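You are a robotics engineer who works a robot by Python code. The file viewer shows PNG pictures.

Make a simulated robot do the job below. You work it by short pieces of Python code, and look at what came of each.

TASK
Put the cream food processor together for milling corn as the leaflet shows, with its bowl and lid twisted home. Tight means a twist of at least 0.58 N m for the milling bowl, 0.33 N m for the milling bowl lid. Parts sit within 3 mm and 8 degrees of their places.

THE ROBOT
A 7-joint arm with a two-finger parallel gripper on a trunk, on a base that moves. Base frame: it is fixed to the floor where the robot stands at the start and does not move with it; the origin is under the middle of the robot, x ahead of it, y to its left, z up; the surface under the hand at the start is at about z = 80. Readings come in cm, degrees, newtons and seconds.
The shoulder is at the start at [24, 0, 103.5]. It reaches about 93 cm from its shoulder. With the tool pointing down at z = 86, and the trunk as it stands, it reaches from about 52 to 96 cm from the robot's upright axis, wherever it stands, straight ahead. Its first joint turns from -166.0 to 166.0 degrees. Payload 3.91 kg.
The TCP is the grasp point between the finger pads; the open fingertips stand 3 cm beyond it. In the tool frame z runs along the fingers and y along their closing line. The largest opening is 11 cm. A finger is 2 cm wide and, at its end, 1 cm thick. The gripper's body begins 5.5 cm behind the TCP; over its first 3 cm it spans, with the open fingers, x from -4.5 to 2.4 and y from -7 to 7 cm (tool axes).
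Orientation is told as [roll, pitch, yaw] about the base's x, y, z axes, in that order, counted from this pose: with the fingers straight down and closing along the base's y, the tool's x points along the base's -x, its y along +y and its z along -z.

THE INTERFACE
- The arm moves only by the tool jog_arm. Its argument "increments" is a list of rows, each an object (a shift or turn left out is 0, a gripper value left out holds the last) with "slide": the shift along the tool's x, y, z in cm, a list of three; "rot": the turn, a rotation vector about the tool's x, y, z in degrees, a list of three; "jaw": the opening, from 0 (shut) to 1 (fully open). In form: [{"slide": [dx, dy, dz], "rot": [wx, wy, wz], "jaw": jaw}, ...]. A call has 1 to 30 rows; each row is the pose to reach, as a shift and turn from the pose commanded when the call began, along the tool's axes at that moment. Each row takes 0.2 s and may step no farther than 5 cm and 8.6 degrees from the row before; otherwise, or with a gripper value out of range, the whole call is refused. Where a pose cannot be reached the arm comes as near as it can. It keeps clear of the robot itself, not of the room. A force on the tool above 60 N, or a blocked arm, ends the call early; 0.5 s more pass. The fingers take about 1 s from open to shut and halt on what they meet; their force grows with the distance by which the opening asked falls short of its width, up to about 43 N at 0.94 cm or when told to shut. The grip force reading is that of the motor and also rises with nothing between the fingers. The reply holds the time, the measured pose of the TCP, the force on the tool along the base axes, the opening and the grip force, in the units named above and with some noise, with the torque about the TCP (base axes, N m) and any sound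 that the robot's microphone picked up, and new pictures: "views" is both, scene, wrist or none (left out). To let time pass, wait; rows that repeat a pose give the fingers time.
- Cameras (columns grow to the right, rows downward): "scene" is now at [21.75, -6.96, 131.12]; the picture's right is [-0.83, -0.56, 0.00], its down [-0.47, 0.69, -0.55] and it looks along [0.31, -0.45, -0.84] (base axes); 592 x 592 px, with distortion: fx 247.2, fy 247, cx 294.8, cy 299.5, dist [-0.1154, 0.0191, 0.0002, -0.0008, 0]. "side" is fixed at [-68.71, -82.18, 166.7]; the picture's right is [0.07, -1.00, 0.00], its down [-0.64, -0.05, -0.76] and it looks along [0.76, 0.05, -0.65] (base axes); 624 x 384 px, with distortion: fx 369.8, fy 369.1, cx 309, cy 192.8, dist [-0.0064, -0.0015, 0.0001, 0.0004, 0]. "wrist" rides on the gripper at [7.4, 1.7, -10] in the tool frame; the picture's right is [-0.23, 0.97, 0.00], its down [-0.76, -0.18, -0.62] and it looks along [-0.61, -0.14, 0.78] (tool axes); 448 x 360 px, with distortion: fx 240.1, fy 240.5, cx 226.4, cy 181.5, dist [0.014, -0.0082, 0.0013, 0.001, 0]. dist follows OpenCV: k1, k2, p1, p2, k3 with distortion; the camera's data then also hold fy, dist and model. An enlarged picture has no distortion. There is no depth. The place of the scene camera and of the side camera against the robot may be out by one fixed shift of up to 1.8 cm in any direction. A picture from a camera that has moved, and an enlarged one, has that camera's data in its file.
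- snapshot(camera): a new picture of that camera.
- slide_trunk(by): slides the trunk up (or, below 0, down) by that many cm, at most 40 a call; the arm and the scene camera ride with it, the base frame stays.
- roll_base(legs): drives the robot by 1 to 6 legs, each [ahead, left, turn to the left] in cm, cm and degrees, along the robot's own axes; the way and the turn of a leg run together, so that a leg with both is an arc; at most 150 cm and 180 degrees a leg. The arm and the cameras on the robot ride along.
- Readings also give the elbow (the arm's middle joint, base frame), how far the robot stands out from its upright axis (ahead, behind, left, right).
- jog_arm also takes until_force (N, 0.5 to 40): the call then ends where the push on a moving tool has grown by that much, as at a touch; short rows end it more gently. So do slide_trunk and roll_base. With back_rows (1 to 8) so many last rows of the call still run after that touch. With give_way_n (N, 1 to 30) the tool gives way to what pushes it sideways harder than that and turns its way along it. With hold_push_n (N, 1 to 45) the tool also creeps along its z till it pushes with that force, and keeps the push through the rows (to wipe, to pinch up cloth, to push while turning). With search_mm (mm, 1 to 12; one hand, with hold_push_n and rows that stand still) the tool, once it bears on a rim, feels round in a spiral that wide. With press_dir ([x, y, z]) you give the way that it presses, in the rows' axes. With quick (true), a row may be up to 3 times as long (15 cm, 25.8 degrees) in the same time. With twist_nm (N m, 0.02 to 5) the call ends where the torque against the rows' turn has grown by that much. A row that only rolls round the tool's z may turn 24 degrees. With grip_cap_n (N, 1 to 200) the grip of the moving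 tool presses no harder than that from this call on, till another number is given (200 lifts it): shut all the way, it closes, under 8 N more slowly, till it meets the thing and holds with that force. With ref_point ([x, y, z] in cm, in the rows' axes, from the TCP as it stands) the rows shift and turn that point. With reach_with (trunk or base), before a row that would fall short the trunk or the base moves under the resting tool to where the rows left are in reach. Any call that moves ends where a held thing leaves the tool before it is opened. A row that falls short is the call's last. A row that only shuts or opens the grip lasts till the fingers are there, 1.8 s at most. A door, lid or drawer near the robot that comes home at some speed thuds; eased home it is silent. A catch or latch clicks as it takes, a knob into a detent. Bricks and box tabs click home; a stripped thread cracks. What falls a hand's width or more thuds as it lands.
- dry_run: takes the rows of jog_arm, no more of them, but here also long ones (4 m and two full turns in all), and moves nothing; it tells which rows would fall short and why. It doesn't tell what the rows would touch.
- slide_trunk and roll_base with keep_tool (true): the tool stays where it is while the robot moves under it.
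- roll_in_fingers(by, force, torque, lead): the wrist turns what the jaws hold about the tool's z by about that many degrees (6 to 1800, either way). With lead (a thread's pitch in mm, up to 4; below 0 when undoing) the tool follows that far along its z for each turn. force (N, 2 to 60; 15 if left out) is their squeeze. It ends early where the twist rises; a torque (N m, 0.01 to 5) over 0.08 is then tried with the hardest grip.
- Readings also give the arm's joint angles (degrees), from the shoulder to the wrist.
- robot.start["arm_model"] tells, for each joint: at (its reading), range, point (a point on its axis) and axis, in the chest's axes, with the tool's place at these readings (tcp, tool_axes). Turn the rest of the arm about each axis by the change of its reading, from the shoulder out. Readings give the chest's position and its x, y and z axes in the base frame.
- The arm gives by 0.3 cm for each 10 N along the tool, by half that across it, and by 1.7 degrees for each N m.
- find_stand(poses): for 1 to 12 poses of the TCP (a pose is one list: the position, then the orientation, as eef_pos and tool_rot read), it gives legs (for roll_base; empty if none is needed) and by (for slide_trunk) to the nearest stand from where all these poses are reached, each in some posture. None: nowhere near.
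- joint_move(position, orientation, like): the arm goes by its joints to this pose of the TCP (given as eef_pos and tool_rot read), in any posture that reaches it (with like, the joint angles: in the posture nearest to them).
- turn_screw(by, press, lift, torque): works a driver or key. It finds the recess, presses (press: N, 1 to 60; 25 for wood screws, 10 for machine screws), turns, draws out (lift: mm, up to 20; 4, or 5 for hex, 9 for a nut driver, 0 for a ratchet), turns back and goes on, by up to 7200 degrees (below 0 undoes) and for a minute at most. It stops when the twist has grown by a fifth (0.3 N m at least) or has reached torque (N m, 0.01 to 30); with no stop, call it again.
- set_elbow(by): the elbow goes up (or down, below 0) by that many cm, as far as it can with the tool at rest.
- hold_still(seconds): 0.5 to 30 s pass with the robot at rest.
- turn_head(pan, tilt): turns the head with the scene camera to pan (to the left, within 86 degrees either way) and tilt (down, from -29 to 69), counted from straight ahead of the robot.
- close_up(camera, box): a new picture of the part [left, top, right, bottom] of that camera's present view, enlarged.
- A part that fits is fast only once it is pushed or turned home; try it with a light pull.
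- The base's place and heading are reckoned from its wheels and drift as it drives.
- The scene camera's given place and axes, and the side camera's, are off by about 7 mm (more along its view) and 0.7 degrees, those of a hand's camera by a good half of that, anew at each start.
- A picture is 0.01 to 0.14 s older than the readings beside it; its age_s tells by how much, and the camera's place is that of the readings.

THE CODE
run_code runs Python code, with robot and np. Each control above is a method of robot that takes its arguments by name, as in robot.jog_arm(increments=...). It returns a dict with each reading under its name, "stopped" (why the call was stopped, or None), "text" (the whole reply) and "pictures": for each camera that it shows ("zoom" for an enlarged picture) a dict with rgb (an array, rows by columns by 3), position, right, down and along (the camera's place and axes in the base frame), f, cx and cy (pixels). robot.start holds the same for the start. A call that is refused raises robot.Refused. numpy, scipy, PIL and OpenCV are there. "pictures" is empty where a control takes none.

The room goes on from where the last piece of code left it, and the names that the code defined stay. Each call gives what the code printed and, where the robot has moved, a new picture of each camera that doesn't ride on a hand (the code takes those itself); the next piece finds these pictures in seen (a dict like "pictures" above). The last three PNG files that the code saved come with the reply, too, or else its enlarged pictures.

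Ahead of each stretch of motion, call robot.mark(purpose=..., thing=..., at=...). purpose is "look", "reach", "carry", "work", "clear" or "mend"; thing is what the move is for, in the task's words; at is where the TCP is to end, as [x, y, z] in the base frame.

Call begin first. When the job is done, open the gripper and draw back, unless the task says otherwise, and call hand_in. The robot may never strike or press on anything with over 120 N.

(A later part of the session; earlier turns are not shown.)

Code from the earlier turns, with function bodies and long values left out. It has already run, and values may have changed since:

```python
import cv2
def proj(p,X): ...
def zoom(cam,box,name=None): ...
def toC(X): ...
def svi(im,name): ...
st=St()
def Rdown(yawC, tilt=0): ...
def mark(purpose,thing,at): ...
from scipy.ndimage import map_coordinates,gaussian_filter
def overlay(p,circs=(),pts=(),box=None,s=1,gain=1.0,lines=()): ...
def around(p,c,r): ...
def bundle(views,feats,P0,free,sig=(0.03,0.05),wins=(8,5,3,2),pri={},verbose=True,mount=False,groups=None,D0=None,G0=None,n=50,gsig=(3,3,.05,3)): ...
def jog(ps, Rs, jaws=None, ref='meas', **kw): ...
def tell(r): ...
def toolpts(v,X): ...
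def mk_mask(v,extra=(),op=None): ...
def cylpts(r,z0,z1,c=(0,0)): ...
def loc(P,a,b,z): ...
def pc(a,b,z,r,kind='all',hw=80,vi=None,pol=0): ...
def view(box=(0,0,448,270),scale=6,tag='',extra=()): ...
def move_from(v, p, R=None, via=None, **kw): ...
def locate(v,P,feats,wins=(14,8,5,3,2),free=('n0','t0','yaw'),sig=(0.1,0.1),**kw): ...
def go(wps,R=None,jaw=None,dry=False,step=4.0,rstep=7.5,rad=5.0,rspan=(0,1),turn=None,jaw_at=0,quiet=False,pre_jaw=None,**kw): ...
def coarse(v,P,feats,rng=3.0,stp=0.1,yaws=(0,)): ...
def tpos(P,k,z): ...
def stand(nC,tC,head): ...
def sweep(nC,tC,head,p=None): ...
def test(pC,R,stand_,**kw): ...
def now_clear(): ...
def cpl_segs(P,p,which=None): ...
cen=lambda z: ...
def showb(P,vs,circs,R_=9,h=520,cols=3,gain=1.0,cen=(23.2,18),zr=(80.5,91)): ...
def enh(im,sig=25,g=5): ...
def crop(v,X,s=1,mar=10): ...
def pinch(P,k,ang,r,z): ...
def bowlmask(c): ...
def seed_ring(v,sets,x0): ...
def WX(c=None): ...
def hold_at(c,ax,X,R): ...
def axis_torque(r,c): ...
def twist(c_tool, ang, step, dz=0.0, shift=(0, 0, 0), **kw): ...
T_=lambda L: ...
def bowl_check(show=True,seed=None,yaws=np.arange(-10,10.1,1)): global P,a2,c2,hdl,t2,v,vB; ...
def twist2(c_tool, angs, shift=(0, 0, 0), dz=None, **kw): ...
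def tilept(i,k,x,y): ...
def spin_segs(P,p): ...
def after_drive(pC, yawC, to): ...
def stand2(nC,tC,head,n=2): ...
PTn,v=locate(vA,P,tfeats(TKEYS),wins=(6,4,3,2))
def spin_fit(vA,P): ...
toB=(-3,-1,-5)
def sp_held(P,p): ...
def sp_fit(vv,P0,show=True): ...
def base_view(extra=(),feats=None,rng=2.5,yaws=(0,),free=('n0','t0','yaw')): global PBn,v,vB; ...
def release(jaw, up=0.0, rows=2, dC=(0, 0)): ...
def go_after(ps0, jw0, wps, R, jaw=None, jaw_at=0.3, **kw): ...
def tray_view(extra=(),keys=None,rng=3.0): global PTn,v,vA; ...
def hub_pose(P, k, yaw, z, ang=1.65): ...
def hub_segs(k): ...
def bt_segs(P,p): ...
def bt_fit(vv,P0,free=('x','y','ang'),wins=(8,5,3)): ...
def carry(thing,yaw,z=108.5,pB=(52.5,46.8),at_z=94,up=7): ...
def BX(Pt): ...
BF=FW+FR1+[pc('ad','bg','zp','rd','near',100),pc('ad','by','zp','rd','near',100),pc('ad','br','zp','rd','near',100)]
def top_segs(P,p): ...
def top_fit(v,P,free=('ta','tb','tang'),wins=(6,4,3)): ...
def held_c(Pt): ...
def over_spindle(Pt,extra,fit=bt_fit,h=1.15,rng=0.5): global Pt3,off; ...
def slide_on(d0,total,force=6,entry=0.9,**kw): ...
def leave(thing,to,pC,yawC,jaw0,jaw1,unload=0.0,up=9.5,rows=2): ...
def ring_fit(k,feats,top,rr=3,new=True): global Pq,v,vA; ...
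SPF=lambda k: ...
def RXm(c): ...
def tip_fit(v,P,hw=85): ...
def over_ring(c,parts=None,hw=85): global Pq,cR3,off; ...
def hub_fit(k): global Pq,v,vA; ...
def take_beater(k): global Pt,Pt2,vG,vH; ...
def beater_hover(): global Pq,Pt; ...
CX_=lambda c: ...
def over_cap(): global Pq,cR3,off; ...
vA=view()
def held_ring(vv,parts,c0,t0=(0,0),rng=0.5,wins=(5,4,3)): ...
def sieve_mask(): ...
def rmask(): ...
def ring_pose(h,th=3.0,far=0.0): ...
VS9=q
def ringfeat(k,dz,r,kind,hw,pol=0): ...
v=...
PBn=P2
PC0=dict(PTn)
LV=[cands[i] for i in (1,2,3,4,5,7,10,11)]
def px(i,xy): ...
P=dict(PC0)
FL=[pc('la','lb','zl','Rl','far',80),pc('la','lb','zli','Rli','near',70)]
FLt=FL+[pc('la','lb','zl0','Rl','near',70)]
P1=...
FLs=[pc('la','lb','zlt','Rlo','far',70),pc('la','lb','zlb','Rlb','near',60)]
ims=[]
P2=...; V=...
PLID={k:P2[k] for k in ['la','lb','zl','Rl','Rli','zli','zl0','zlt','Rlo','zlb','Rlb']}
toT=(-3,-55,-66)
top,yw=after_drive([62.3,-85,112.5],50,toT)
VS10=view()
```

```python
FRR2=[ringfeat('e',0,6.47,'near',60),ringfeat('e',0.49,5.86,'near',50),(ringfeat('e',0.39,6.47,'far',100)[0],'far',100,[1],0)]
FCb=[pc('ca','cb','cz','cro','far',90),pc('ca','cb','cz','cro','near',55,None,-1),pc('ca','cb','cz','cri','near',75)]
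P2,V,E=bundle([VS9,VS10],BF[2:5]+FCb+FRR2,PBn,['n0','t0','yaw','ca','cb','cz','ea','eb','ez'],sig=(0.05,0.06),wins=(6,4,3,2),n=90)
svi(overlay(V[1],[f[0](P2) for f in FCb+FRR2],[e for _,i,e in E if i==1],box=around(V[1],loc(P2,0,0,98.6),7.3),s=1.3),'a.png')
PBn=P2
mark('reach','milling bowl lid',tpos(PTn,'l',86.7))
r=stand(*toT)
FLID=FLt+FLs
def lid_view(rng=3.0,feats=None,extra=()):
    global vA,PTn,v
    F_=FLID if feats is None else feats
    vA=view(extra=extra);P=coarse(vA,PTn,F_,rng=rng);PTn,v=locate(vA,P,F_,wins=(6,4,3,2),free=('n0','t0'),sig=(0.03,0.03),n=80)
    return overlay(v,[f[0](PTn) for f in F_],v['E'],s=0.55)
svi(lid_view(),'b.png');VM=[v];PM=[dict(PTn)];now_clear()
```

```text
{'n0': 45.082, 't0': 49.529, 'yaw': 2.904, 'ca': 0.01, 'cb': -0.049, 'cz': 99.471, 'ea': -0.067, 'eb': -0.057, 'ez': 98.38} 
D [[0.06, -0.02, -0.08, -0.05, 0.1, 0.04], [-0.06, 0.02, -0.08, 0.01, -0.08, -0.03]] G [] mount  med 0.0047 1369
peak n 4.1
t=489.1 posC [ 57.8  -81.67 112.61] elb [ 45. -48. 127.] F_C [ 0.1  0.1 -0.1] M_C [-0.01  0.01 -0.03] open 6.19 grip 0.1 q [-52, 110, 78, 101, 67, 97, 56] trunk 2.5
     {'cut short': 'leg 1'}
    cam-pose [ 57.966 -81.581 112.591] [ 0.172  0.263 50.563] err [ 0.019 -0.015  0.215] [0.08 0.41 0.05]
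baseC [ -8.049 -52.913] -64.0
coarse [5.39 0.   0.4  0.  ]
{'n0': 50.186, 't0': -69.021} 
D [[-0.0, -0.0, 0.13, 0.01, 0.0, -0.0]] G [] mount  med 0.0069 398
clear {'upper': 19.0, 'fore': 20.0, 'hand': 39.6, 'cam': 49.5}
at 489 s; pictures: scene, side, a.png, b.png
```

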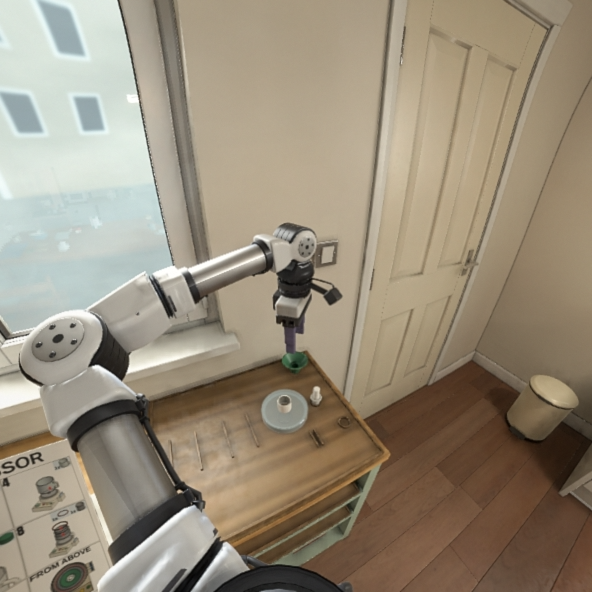

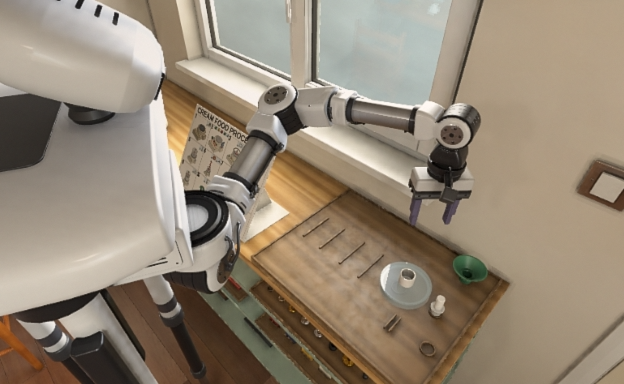

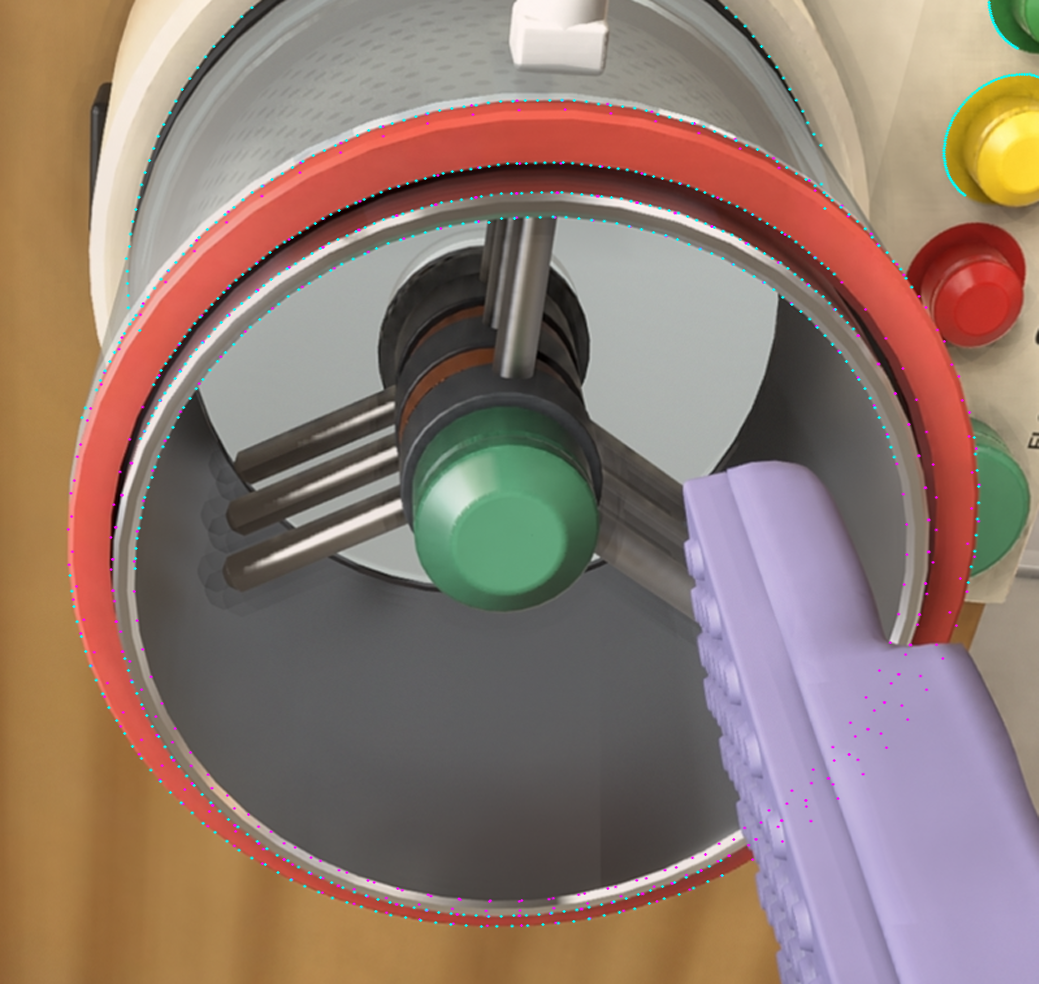

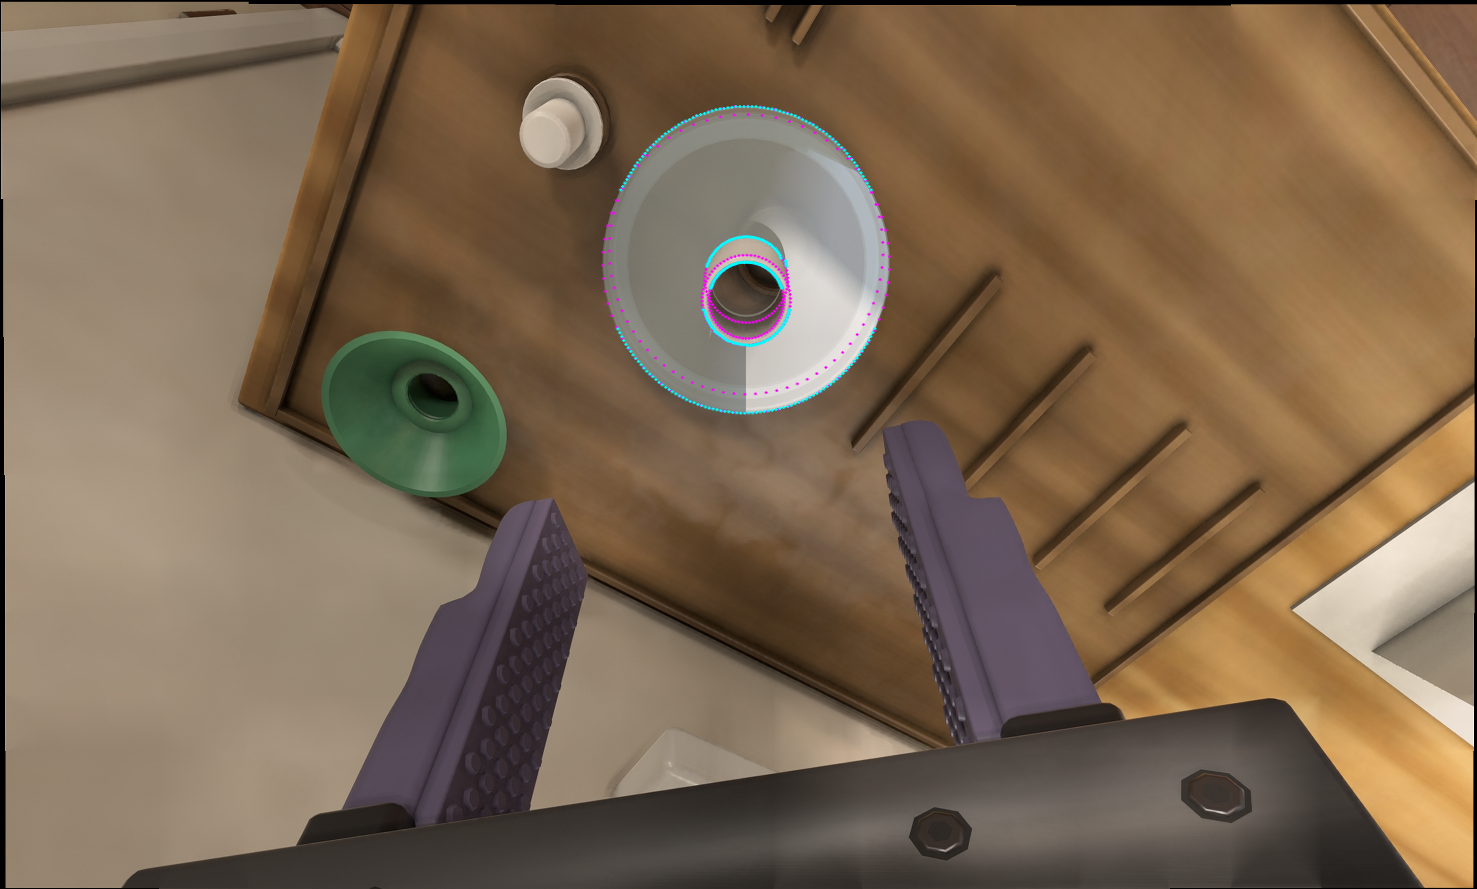

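```python
print(r['stopped'],r.get('stops so far'))
R=Rdown(50.5);p=tpos(PTn,'l',90.6)
move_from(v,p,R,via=[p+[0,0,6]],step=3.8)
svi(lid_view(rng=0.7),'a.png');VM.append(v);PM.append(dict(PTn));print(toC(tpos(PTn,'l',86.75)-v['tp']));now_clear()
```

```text
None 1
t=490.8 posC [ 60.31 -79.09  90.81] elb [ 47. -46. 116.] F_C [ 0.2 -0.1  1. ] M_C [ 0.02  0.05 -0.01] open 6.19 grip 0.0 q [-54, 95, 98, 106, 88, 80, 56] trunk 2.5
    cam-pose [ 60.287 -79.075  90.843] [-0.216  0.264 50.595] err [-0.179  0.029  0.594] [-0.16  0.65  0.14]
coarse [ 3.9 -0.   0.1  0. ]
{'n0': 50.247, 't0': -68.941} 
D [[0.0, -0.0, 0.02, 0.02, -0.01, -0.0]] G [] mount  med 0.0047 355
[ 0.182  0.009 -4.104]
clear {'upper': 9.3, 'fore': 10.3, 'hand': 36.0, 'cam': 44.5}
at 491 s; pictures: scene, side, a.png
```

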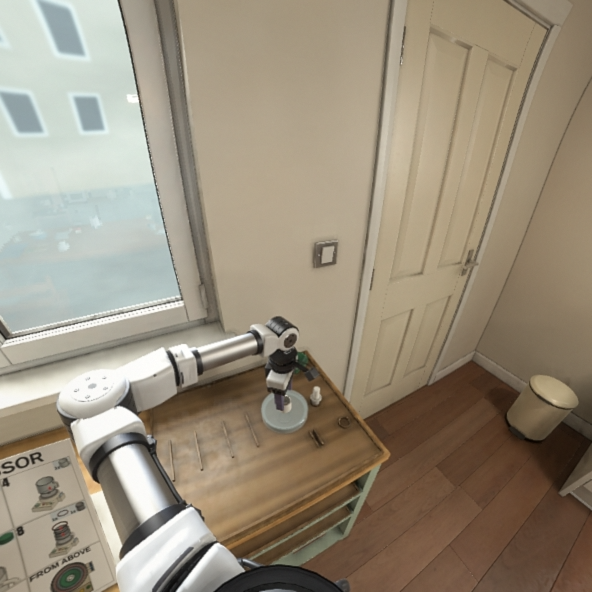

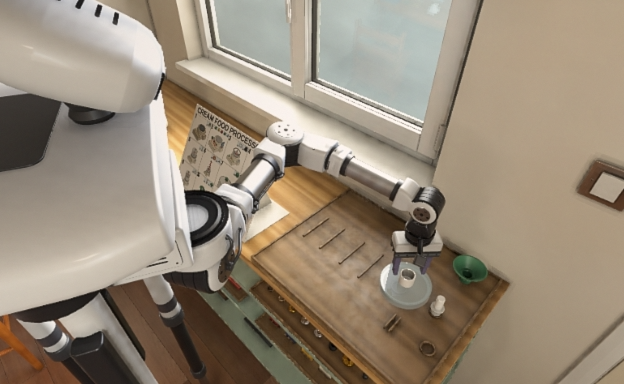

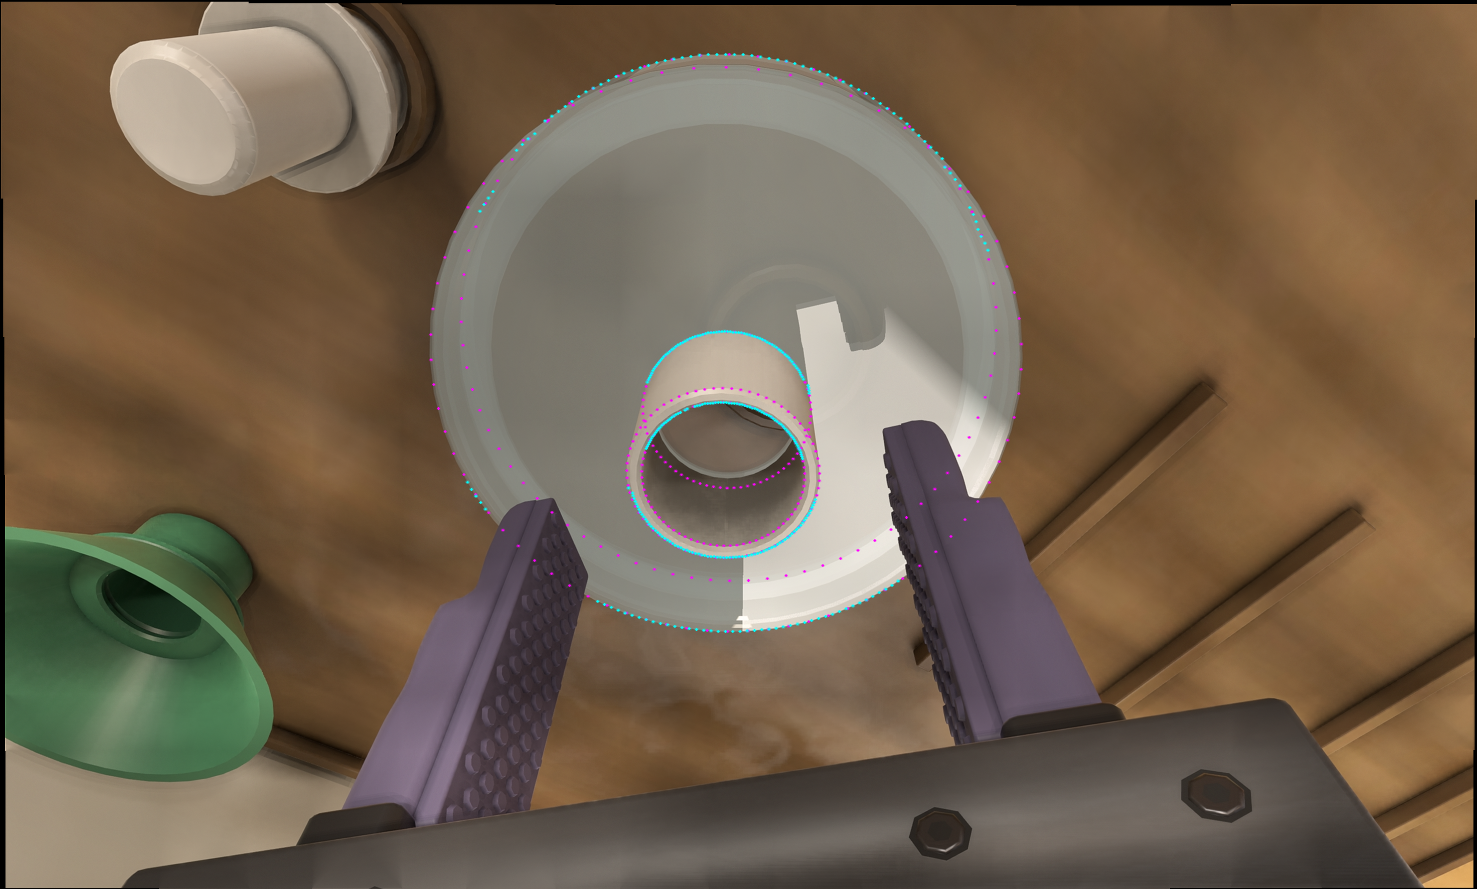

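```python
p=tpos(PTn,'l',87.05)
move_from(v,p,R,step=1.0)
svi(lid_view(rng=0.4),'a.png');VM.append(v);PM.append(dict(PTn));print(toC(tpos(PTn,'l',86.75)-v['tp']),v['tR'].T@(tpos(PTn,'l',86.75)-v['tp']))
```

```text
t=492.1 posC [ 60.5  -79.27  86.72] elb [ 47. -47. 115.] F_C [ 0.3 -0.3  0.6] M_C [ 0.01 -0.01  0.  ] open 6.19 grip 0.1 q [-53, 92, 102, 104, 91, 78, 56] trunk 2.5
    cam-pose [ 60.625 -79.153  86.737] [ 0.052 -0.3   50.559] err [-0.023 -0.057  0.292] [-0.05  0.35  0.2 ]
coarse [ 2.72 -0.1  -0.    0.  ]
{'n0': 50.265, 't0': -68.952} 
D [[-0.0, -0.0, 0.13, 0.01, 0.01, 0.0]] G [] mount  med 0.0048 332
[-0.081  0.114 -0.112] [-0.036  0.134  0.113]
at 492 s; pictures: scene, side, a.png
```

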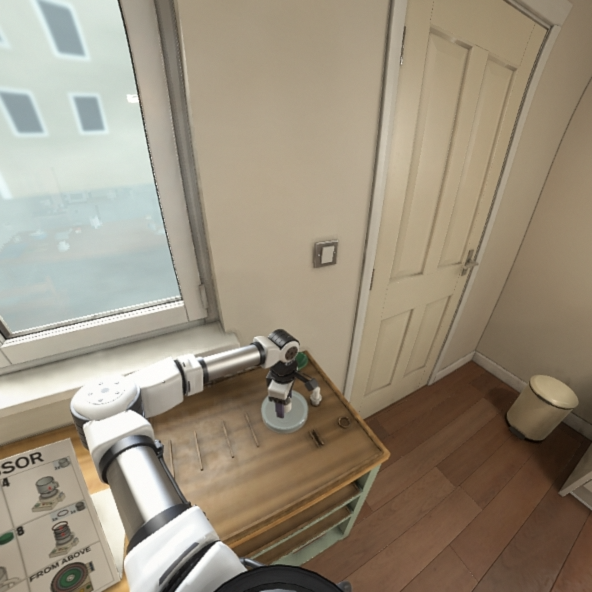

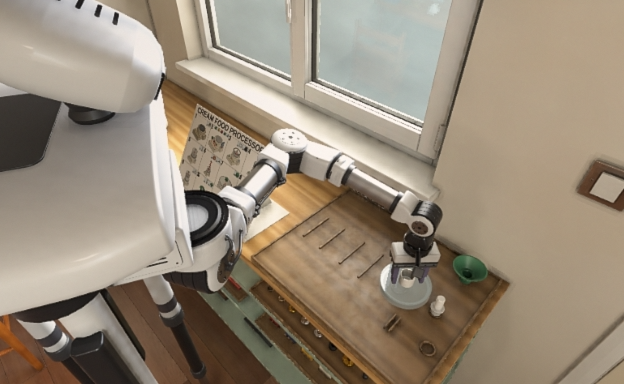

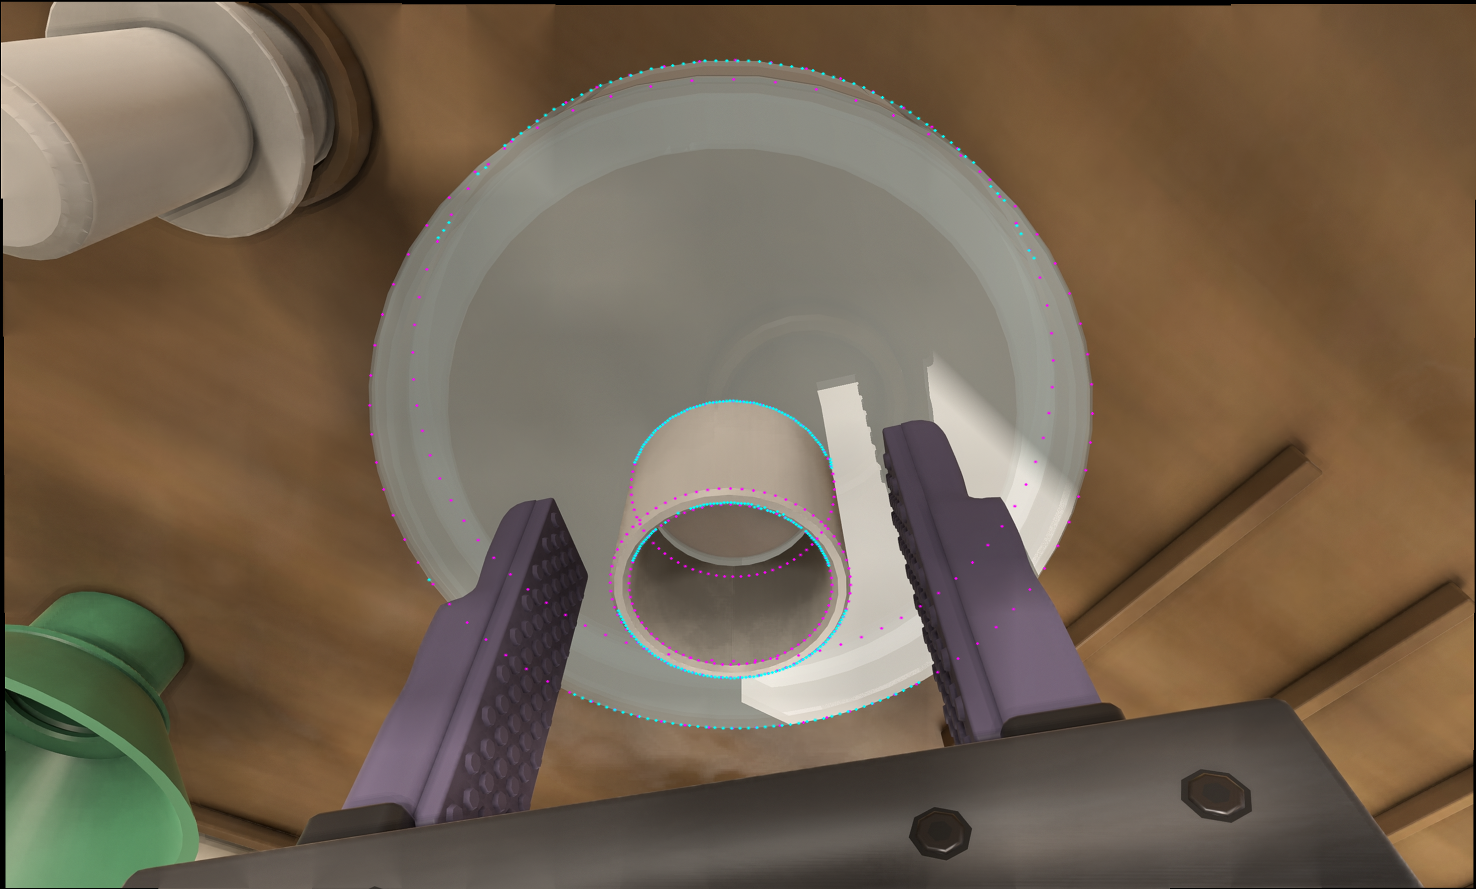

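```python
d=tpos(PTn,'l',86.75)-v['tp'];d[2]=0
r=jog([st.cp+d,st.cp+d],[st.cR]*2,[5.0/11,0],ref='cmd',grip_cap_n=200);tell(r)
g=PLID;h0=g['zlb']-0.03
LID=[(g['Rl'],g['zl']-h0,'far',60),(g['Rli'],g['zli']-h0,'near',70),(g['Rl'],g['zl0']-h0,'near',60),(g['Rlo'],g['zlt']-h0,'far',45),(g['Rlb'],g['zlb']-h0,'near',45)]
q=view();cL,aL,tL,im=held_ring(q,LID,(0,0,86.86-h0),rng=0.2,wins=(8,5,4,3));svi(im,'a.png')
```

```text
t=493.3 posC [ 60.31 -79.29  86.58] elb [ 47. -47. 115.] F_C [ 0.1 -0.2 -0.1] M_C [ 0.08 -0.04  0.01] open 3.82 grip 42.5 q [-53, 92, 102, 105, 91, 78, 56] trunk 2.5
    cam-pose [ 60.296 -79.062  86.744] [ 0.072 -0.282 50.512] err [-0.271 -0.08   0.3  ] [-0.03  0.37  0.16]
centre [-0.075 -0.019  6.077] tilt [ 0.1  -0.27] med 0.0045 [61, 45, 61, 34, 64]
at 493 s; pictures: scene, side, a.png
```

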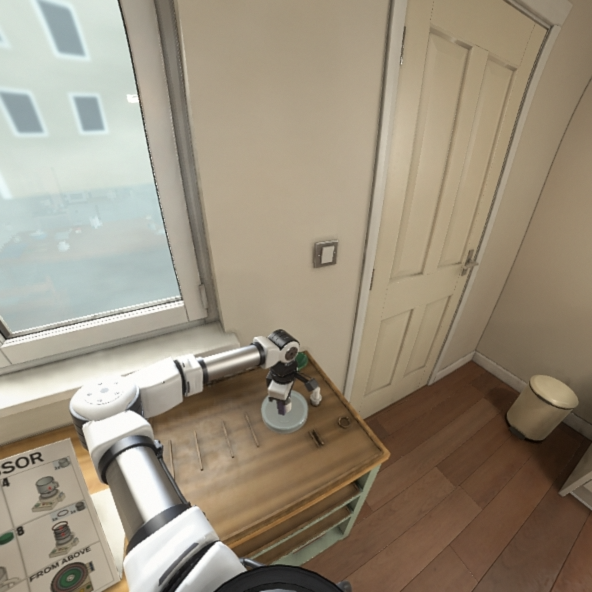

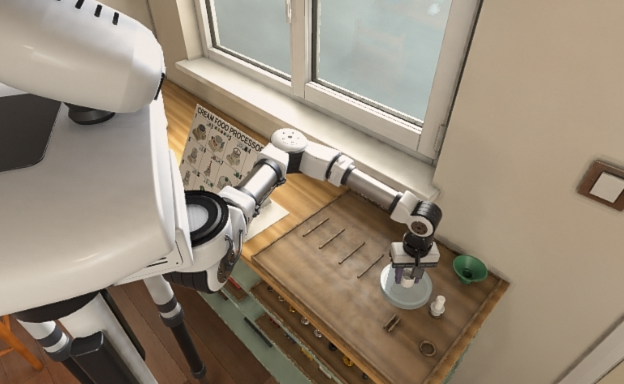

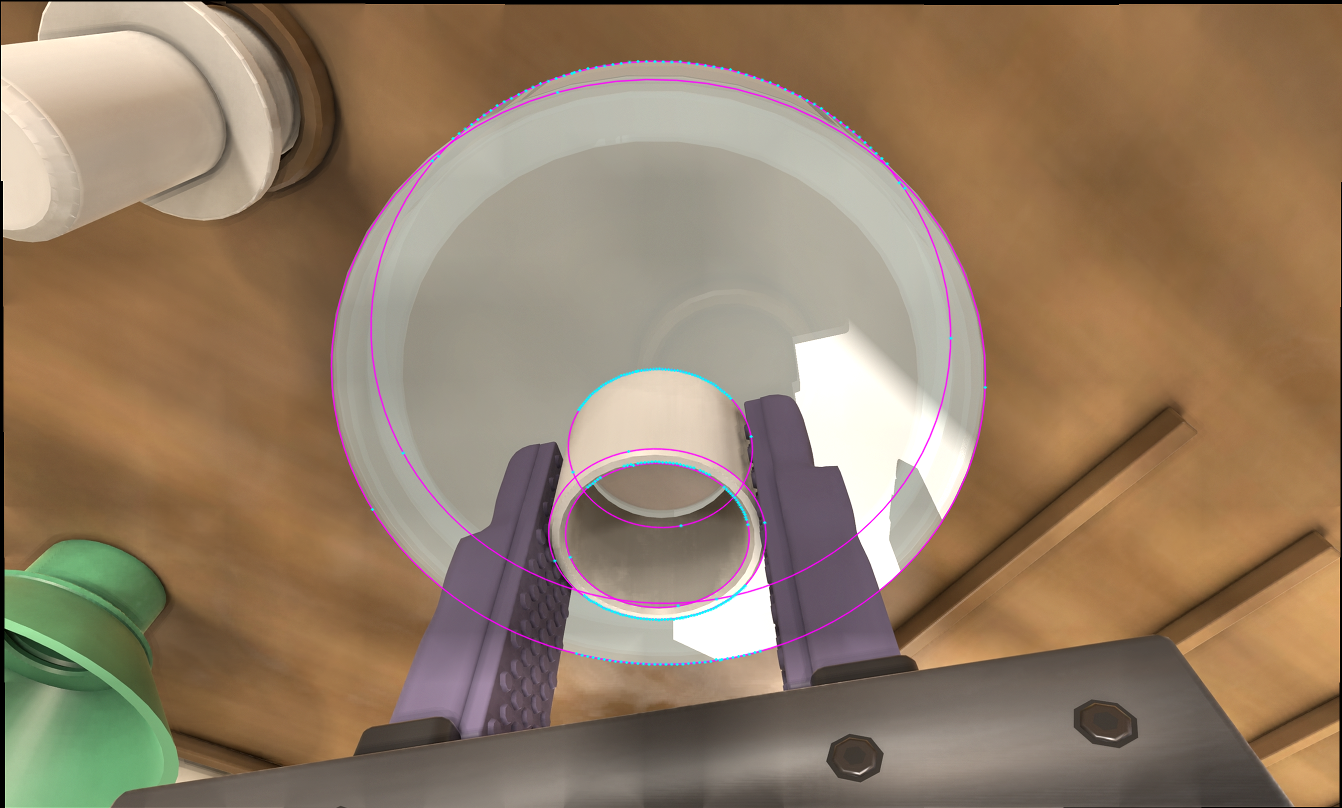

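```python
top,yw=after_drive([51.5,46.5,115.5],135+PBn['yaw'],toB)
mark('carry','milling bowl lid',loc(PBn,0,0,104))
print(toC(top),yw)
r=go([st.cp+[0,0,12],top],Rdown(yw),rspan=(0.25,1),step=3.5,rad=4);sweep(*toB)
q=view();cL,aL,tL,im=held_ring(q,LID,cL,tL,rng=0.1,wins=(8,5,4,3));svi(im,'a.png');VM.append(q);PM.append(dict(PTn))
```

```text
[ 60.735 -75.178 115.5  ] 77.99148639103227
t=495.8 posC [ 60.61 -75.28 115.66] elb [ 42. -45. 130.] F_C [-0.6  0.4  0.5] M_C [ 0.03 -0.    0.  ] open 3.82 grip 42.5 q [-60, 114, 78, 97, 64, 98, 38] trunk 2.5
    cam-pose [ 60.6   -75.147 115.834] [ 0.275  0.448 77.983] err [-0.136  0.032  0.334] [-0.04  0.52 -0.01]
swing: max n 75.8, nearest to leaflet top 11.8, end [50.7 47.4]
centre [-0.075 -0.022  6.079] tilt [ 0.06 -0.26] med 0.0034 [60, 59, 62, 34, 66]
at 496 s; pictures: scene, side, a.png
```

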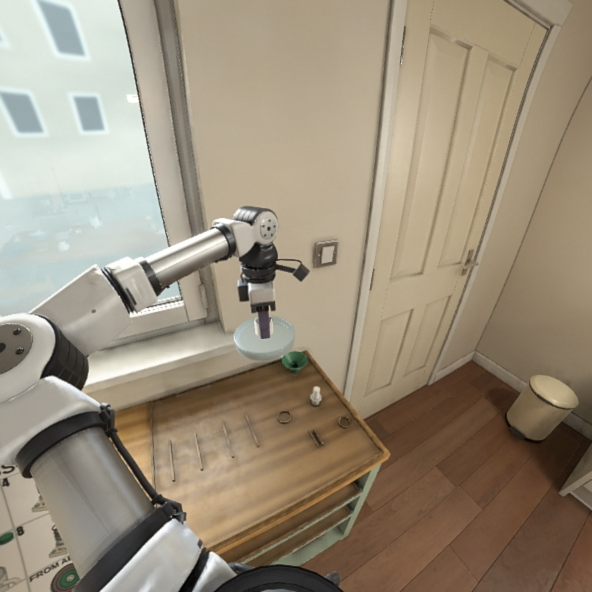

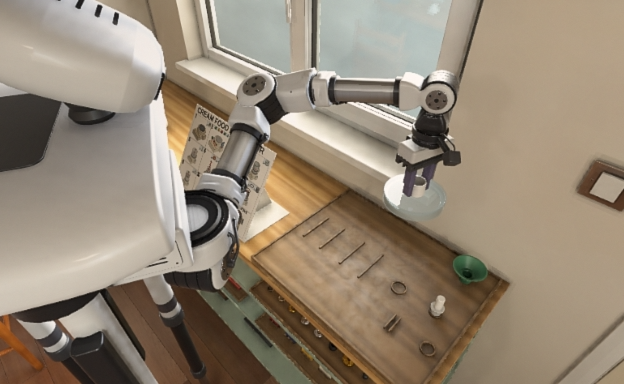

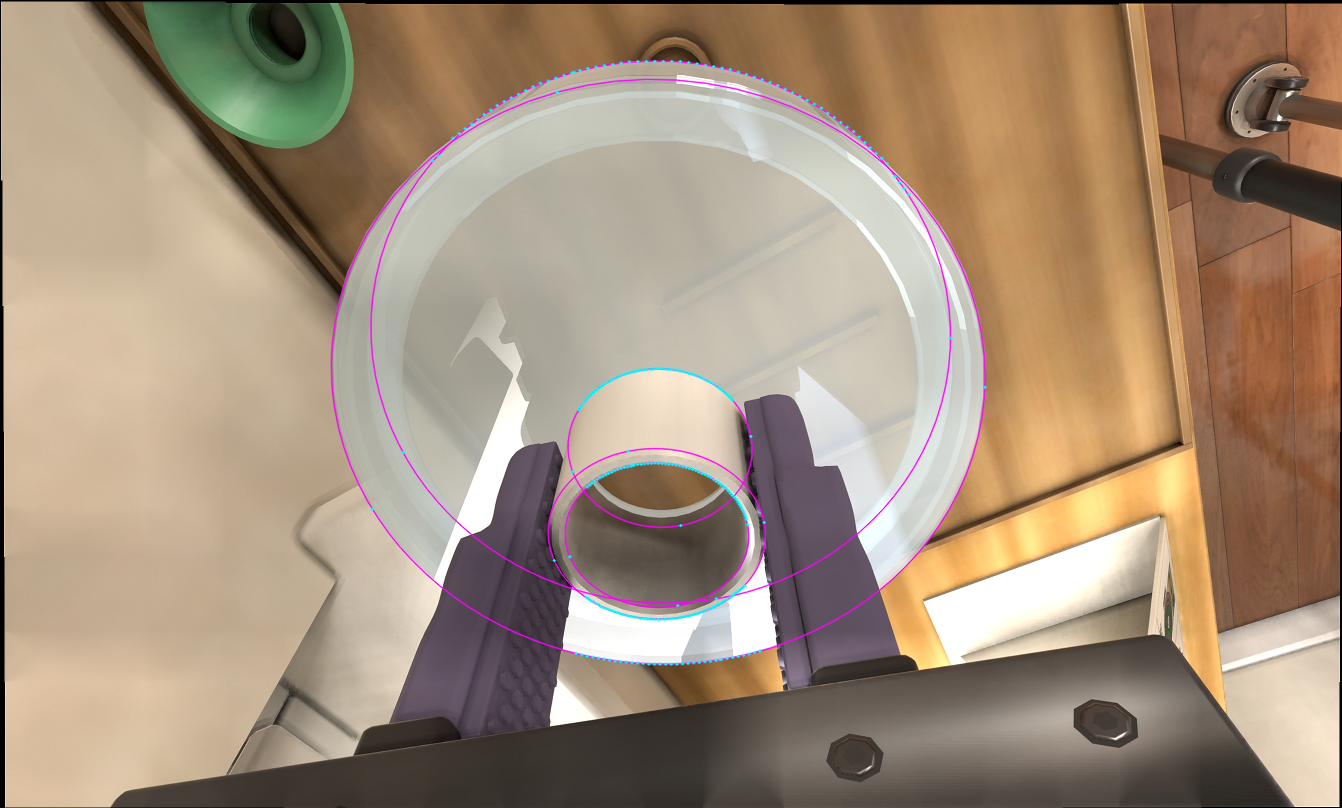

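```python
r=stand2(*toB,n=2);print(r['stopped'],r.get('stops so far'))
q=view();VS11=q
svi(cv2.resize(q['rgb'].astype(np.uint8),None,fx=0.55,fy=0.55,interpolation=cv2.INTER_AREA),'a.png')
svi(cv2.resize(enh(q['rgb'],30,4),None,fx=0.55,fy=0.55,interpolation=cv2.INTER_AREA),'b.png')
```

```text
t=500.8 posC [ 46.69  50.69 115.78] elb [ 11.  50. 130.] F_C [-0.5  0.2 -1.6] M_C [ 0.03 -0.02  0.02] open 3.82 grip 42.6 q [-60, 114, 78, 97, 64, 98, 38] trunk 2.5
    cam-pose [ 46.648  50.799 115.787] [  0.235   0.361 137.336] err [-0.096 -0.101  0.334] [-0.47  0.23 -0.01]
baseC [-6.758  3.195] -4.3
None 1
at 501 s; pictures: scene, side, a.png, b.png
```

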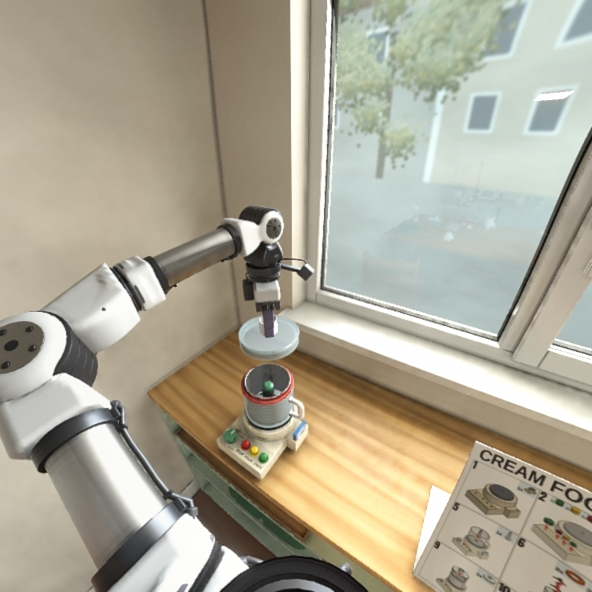

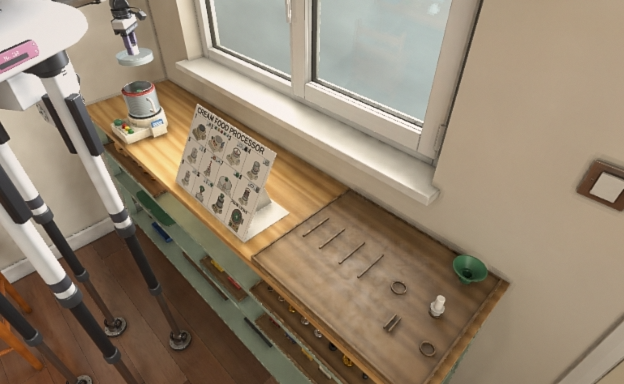

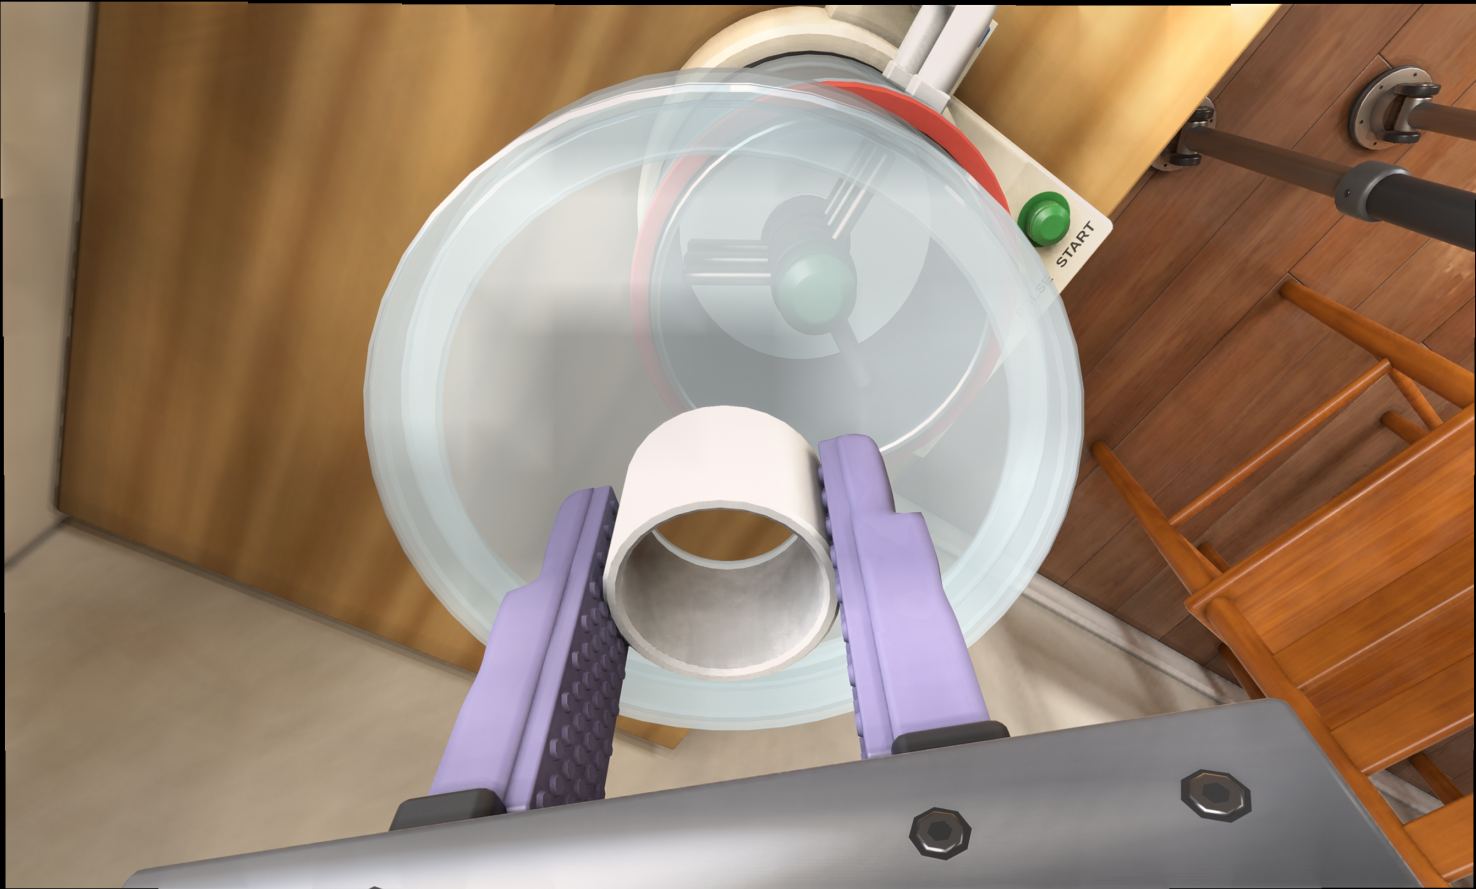

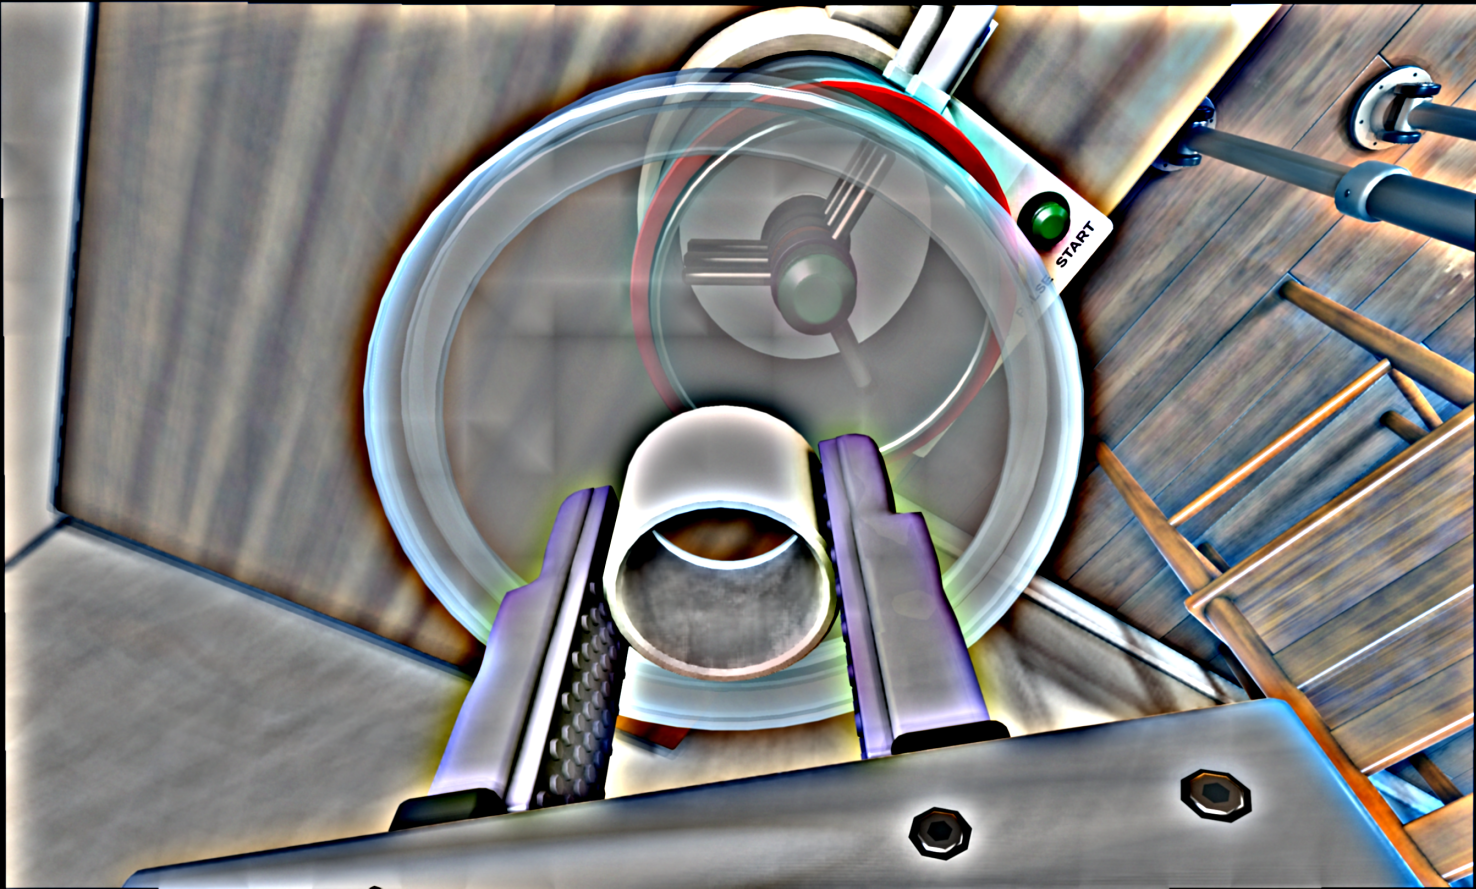

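```python
def tubemask(): return [cylpts(2.1,cL[2]-2.5,cL[2]-5.8,c=cL[:2])]
def redview(q):
    w={k:x for k,x in q.items() if k not in('sm','_sm','g','gs')};f=q['rgb'].astype(np.float32);red=f[...,0]-f[...,1]
    red=np.clip(red*5+110,0,255);w['rgb']=np.repeat(red[...,None],3,2).astype(np.uint8);return w
print([k for k in VS11])
```

```text
['position', 'right', 'down', 'along', 'f', 'cx', 'cy', 'rgb', 'tp', 'tR', 'open', 'cp', 'cR', 'base', '_m', 'mask']
at 501 s; pictures: none, as the robot has not moved
```

```python
def redview(q):
    w={k:x for k,x in q.items() if k!='_s'};f=q['rgb'].astype(np.float32);red=gaussian_filter(f[...,0]-f[...,1],1.2)
    red=np.clip(red*5+110,0,255);w['rgb']=np.repeat(red[...,None],3,2).astype(np.uint8);return w
FRed=[ringfeat('e',0,6.47,'near',60,-1),ringfeat('e',0.39,6.47,'far',115,-1),ringfeat('e',0.49,5.86,'near',75,1)]
def bowl_through(q,rng=1.0,feats=FRed):
    global PBn,v
    mk_mask(q,tubemask());w=redview(q)
    P=coarse(w,PBn,feats,rng=rng) if rng>0 else PBn
    PBn,v=locate(w,P,feats,wins=(8,5,4,3),free=('n0','t0'),sig=(0.04,0.03),n=90)
    return overlay(v,[f[0](PBn) for f in feats],v['E'],s=0.55)
svi(bowl_through(VS11,rng=2.5),'a.png')
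```

```text
coarse [ 5.04 -1.3   0.3   0.  ]
{'n0': 43.785, 't0': 49.78} 
D [[0.0, 0.0, -0.02, -0.0, 0.0, -0.0]] G [] mount  med 0.0115 233
at 501 s; pictures: a.png
```

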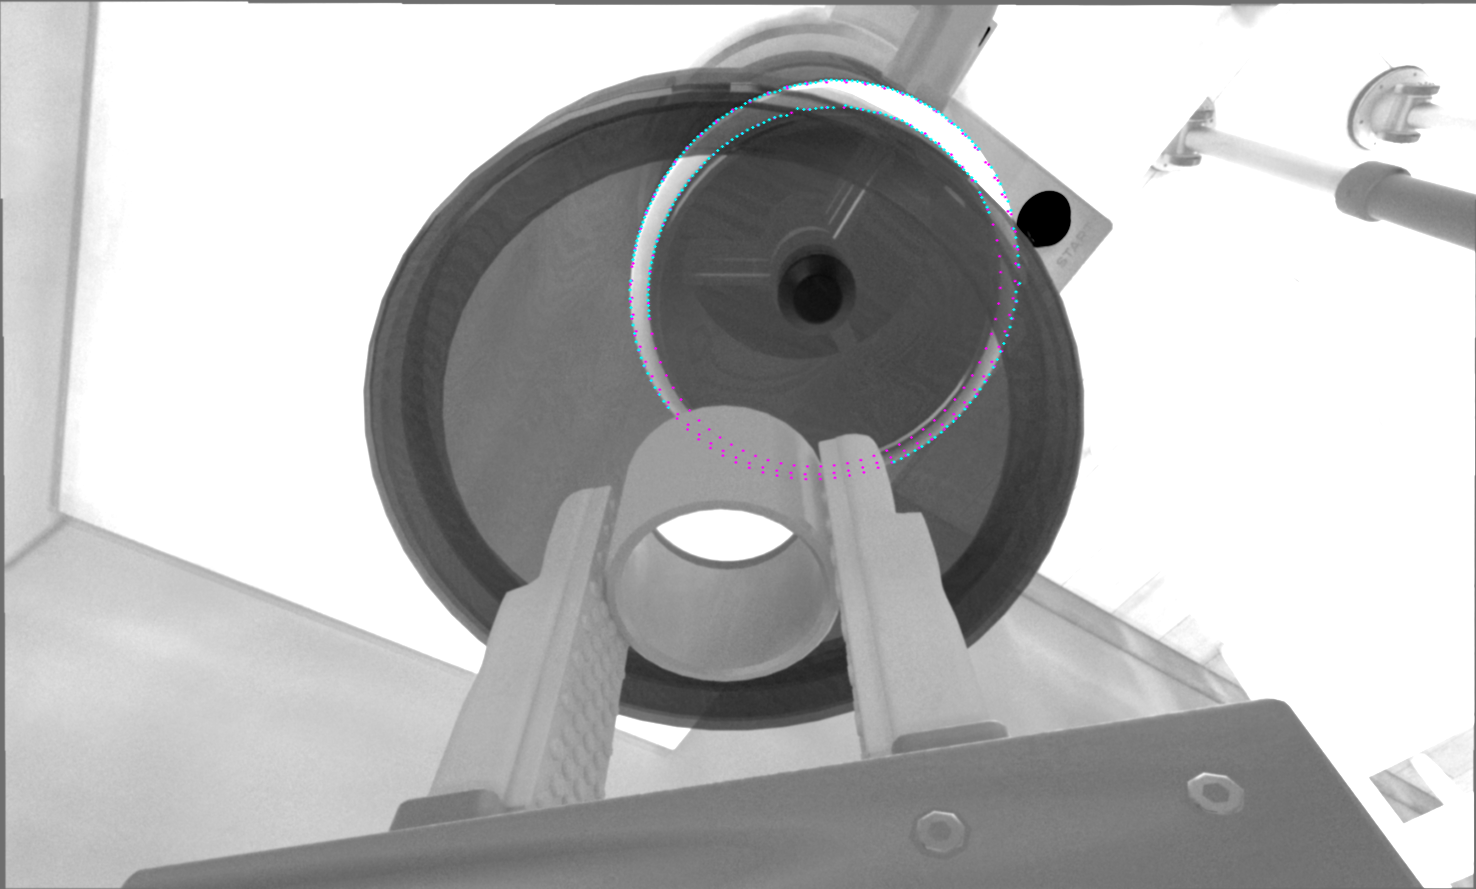

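```python
p,R=hold_at(cL,aL,loc(PBn,0,0,100.1),v['tR'])
move_from(v,p,R,via=[p+[0,0,3.5]],step=2.5)
q=view();VS12=q;svi(bowl_through(q,rng=0.5),'a.png')
print('lid',toC(toolpts(v,cL)),'axis',v['tR']@aL)
sc=robot.snapshot(camera='scene')['pictures']['scene'];uv=np.ravel(proj(sc,loc(PBn,0,0,98.5)[None]));print(uv)
z1=zoom('scene',[uv[0]-45,uv[1]-45,uv[0]+45,uv[1]+45]);svi(cv2.resize(z1['rgb'].astype(np.uint8),None,fx=2,fy=2,interpolation=cv2.INTER_CUBIC),'b.png')
```

```text
t=503.0 posC [ 44.07  49.55 106.25] elb [  8.  51. 125.] F_C [ 0.7 -0.3 -0.6] M_C [ 0.05 -0.01  0.03] open 3.82 grip 42.7 q [-65, 108, 83, 110, 71, 90, 34] trunk 2.5
    cam-pose [ 44.063  49.67  106.312] [  0.257  -0.071 137.315] err [ 0.132 -0.172  0.449] [-0.68  0.41 -0.03]
coarse [ 2.99  0.1  -0.1   0.  ]
{'n0': 43.914, 't0': 49.709} 
D [[0.0, 0.0, -0.07, -0.0, -0.0, -0.0]] G [] mount  med 0.0068 222
lid [ 44.003  49.674 100.135] axis [0.003 0.004 1.   ]
[268.806 387.078]
at 503 s; pictures: scene, side, a.png, b.png
```

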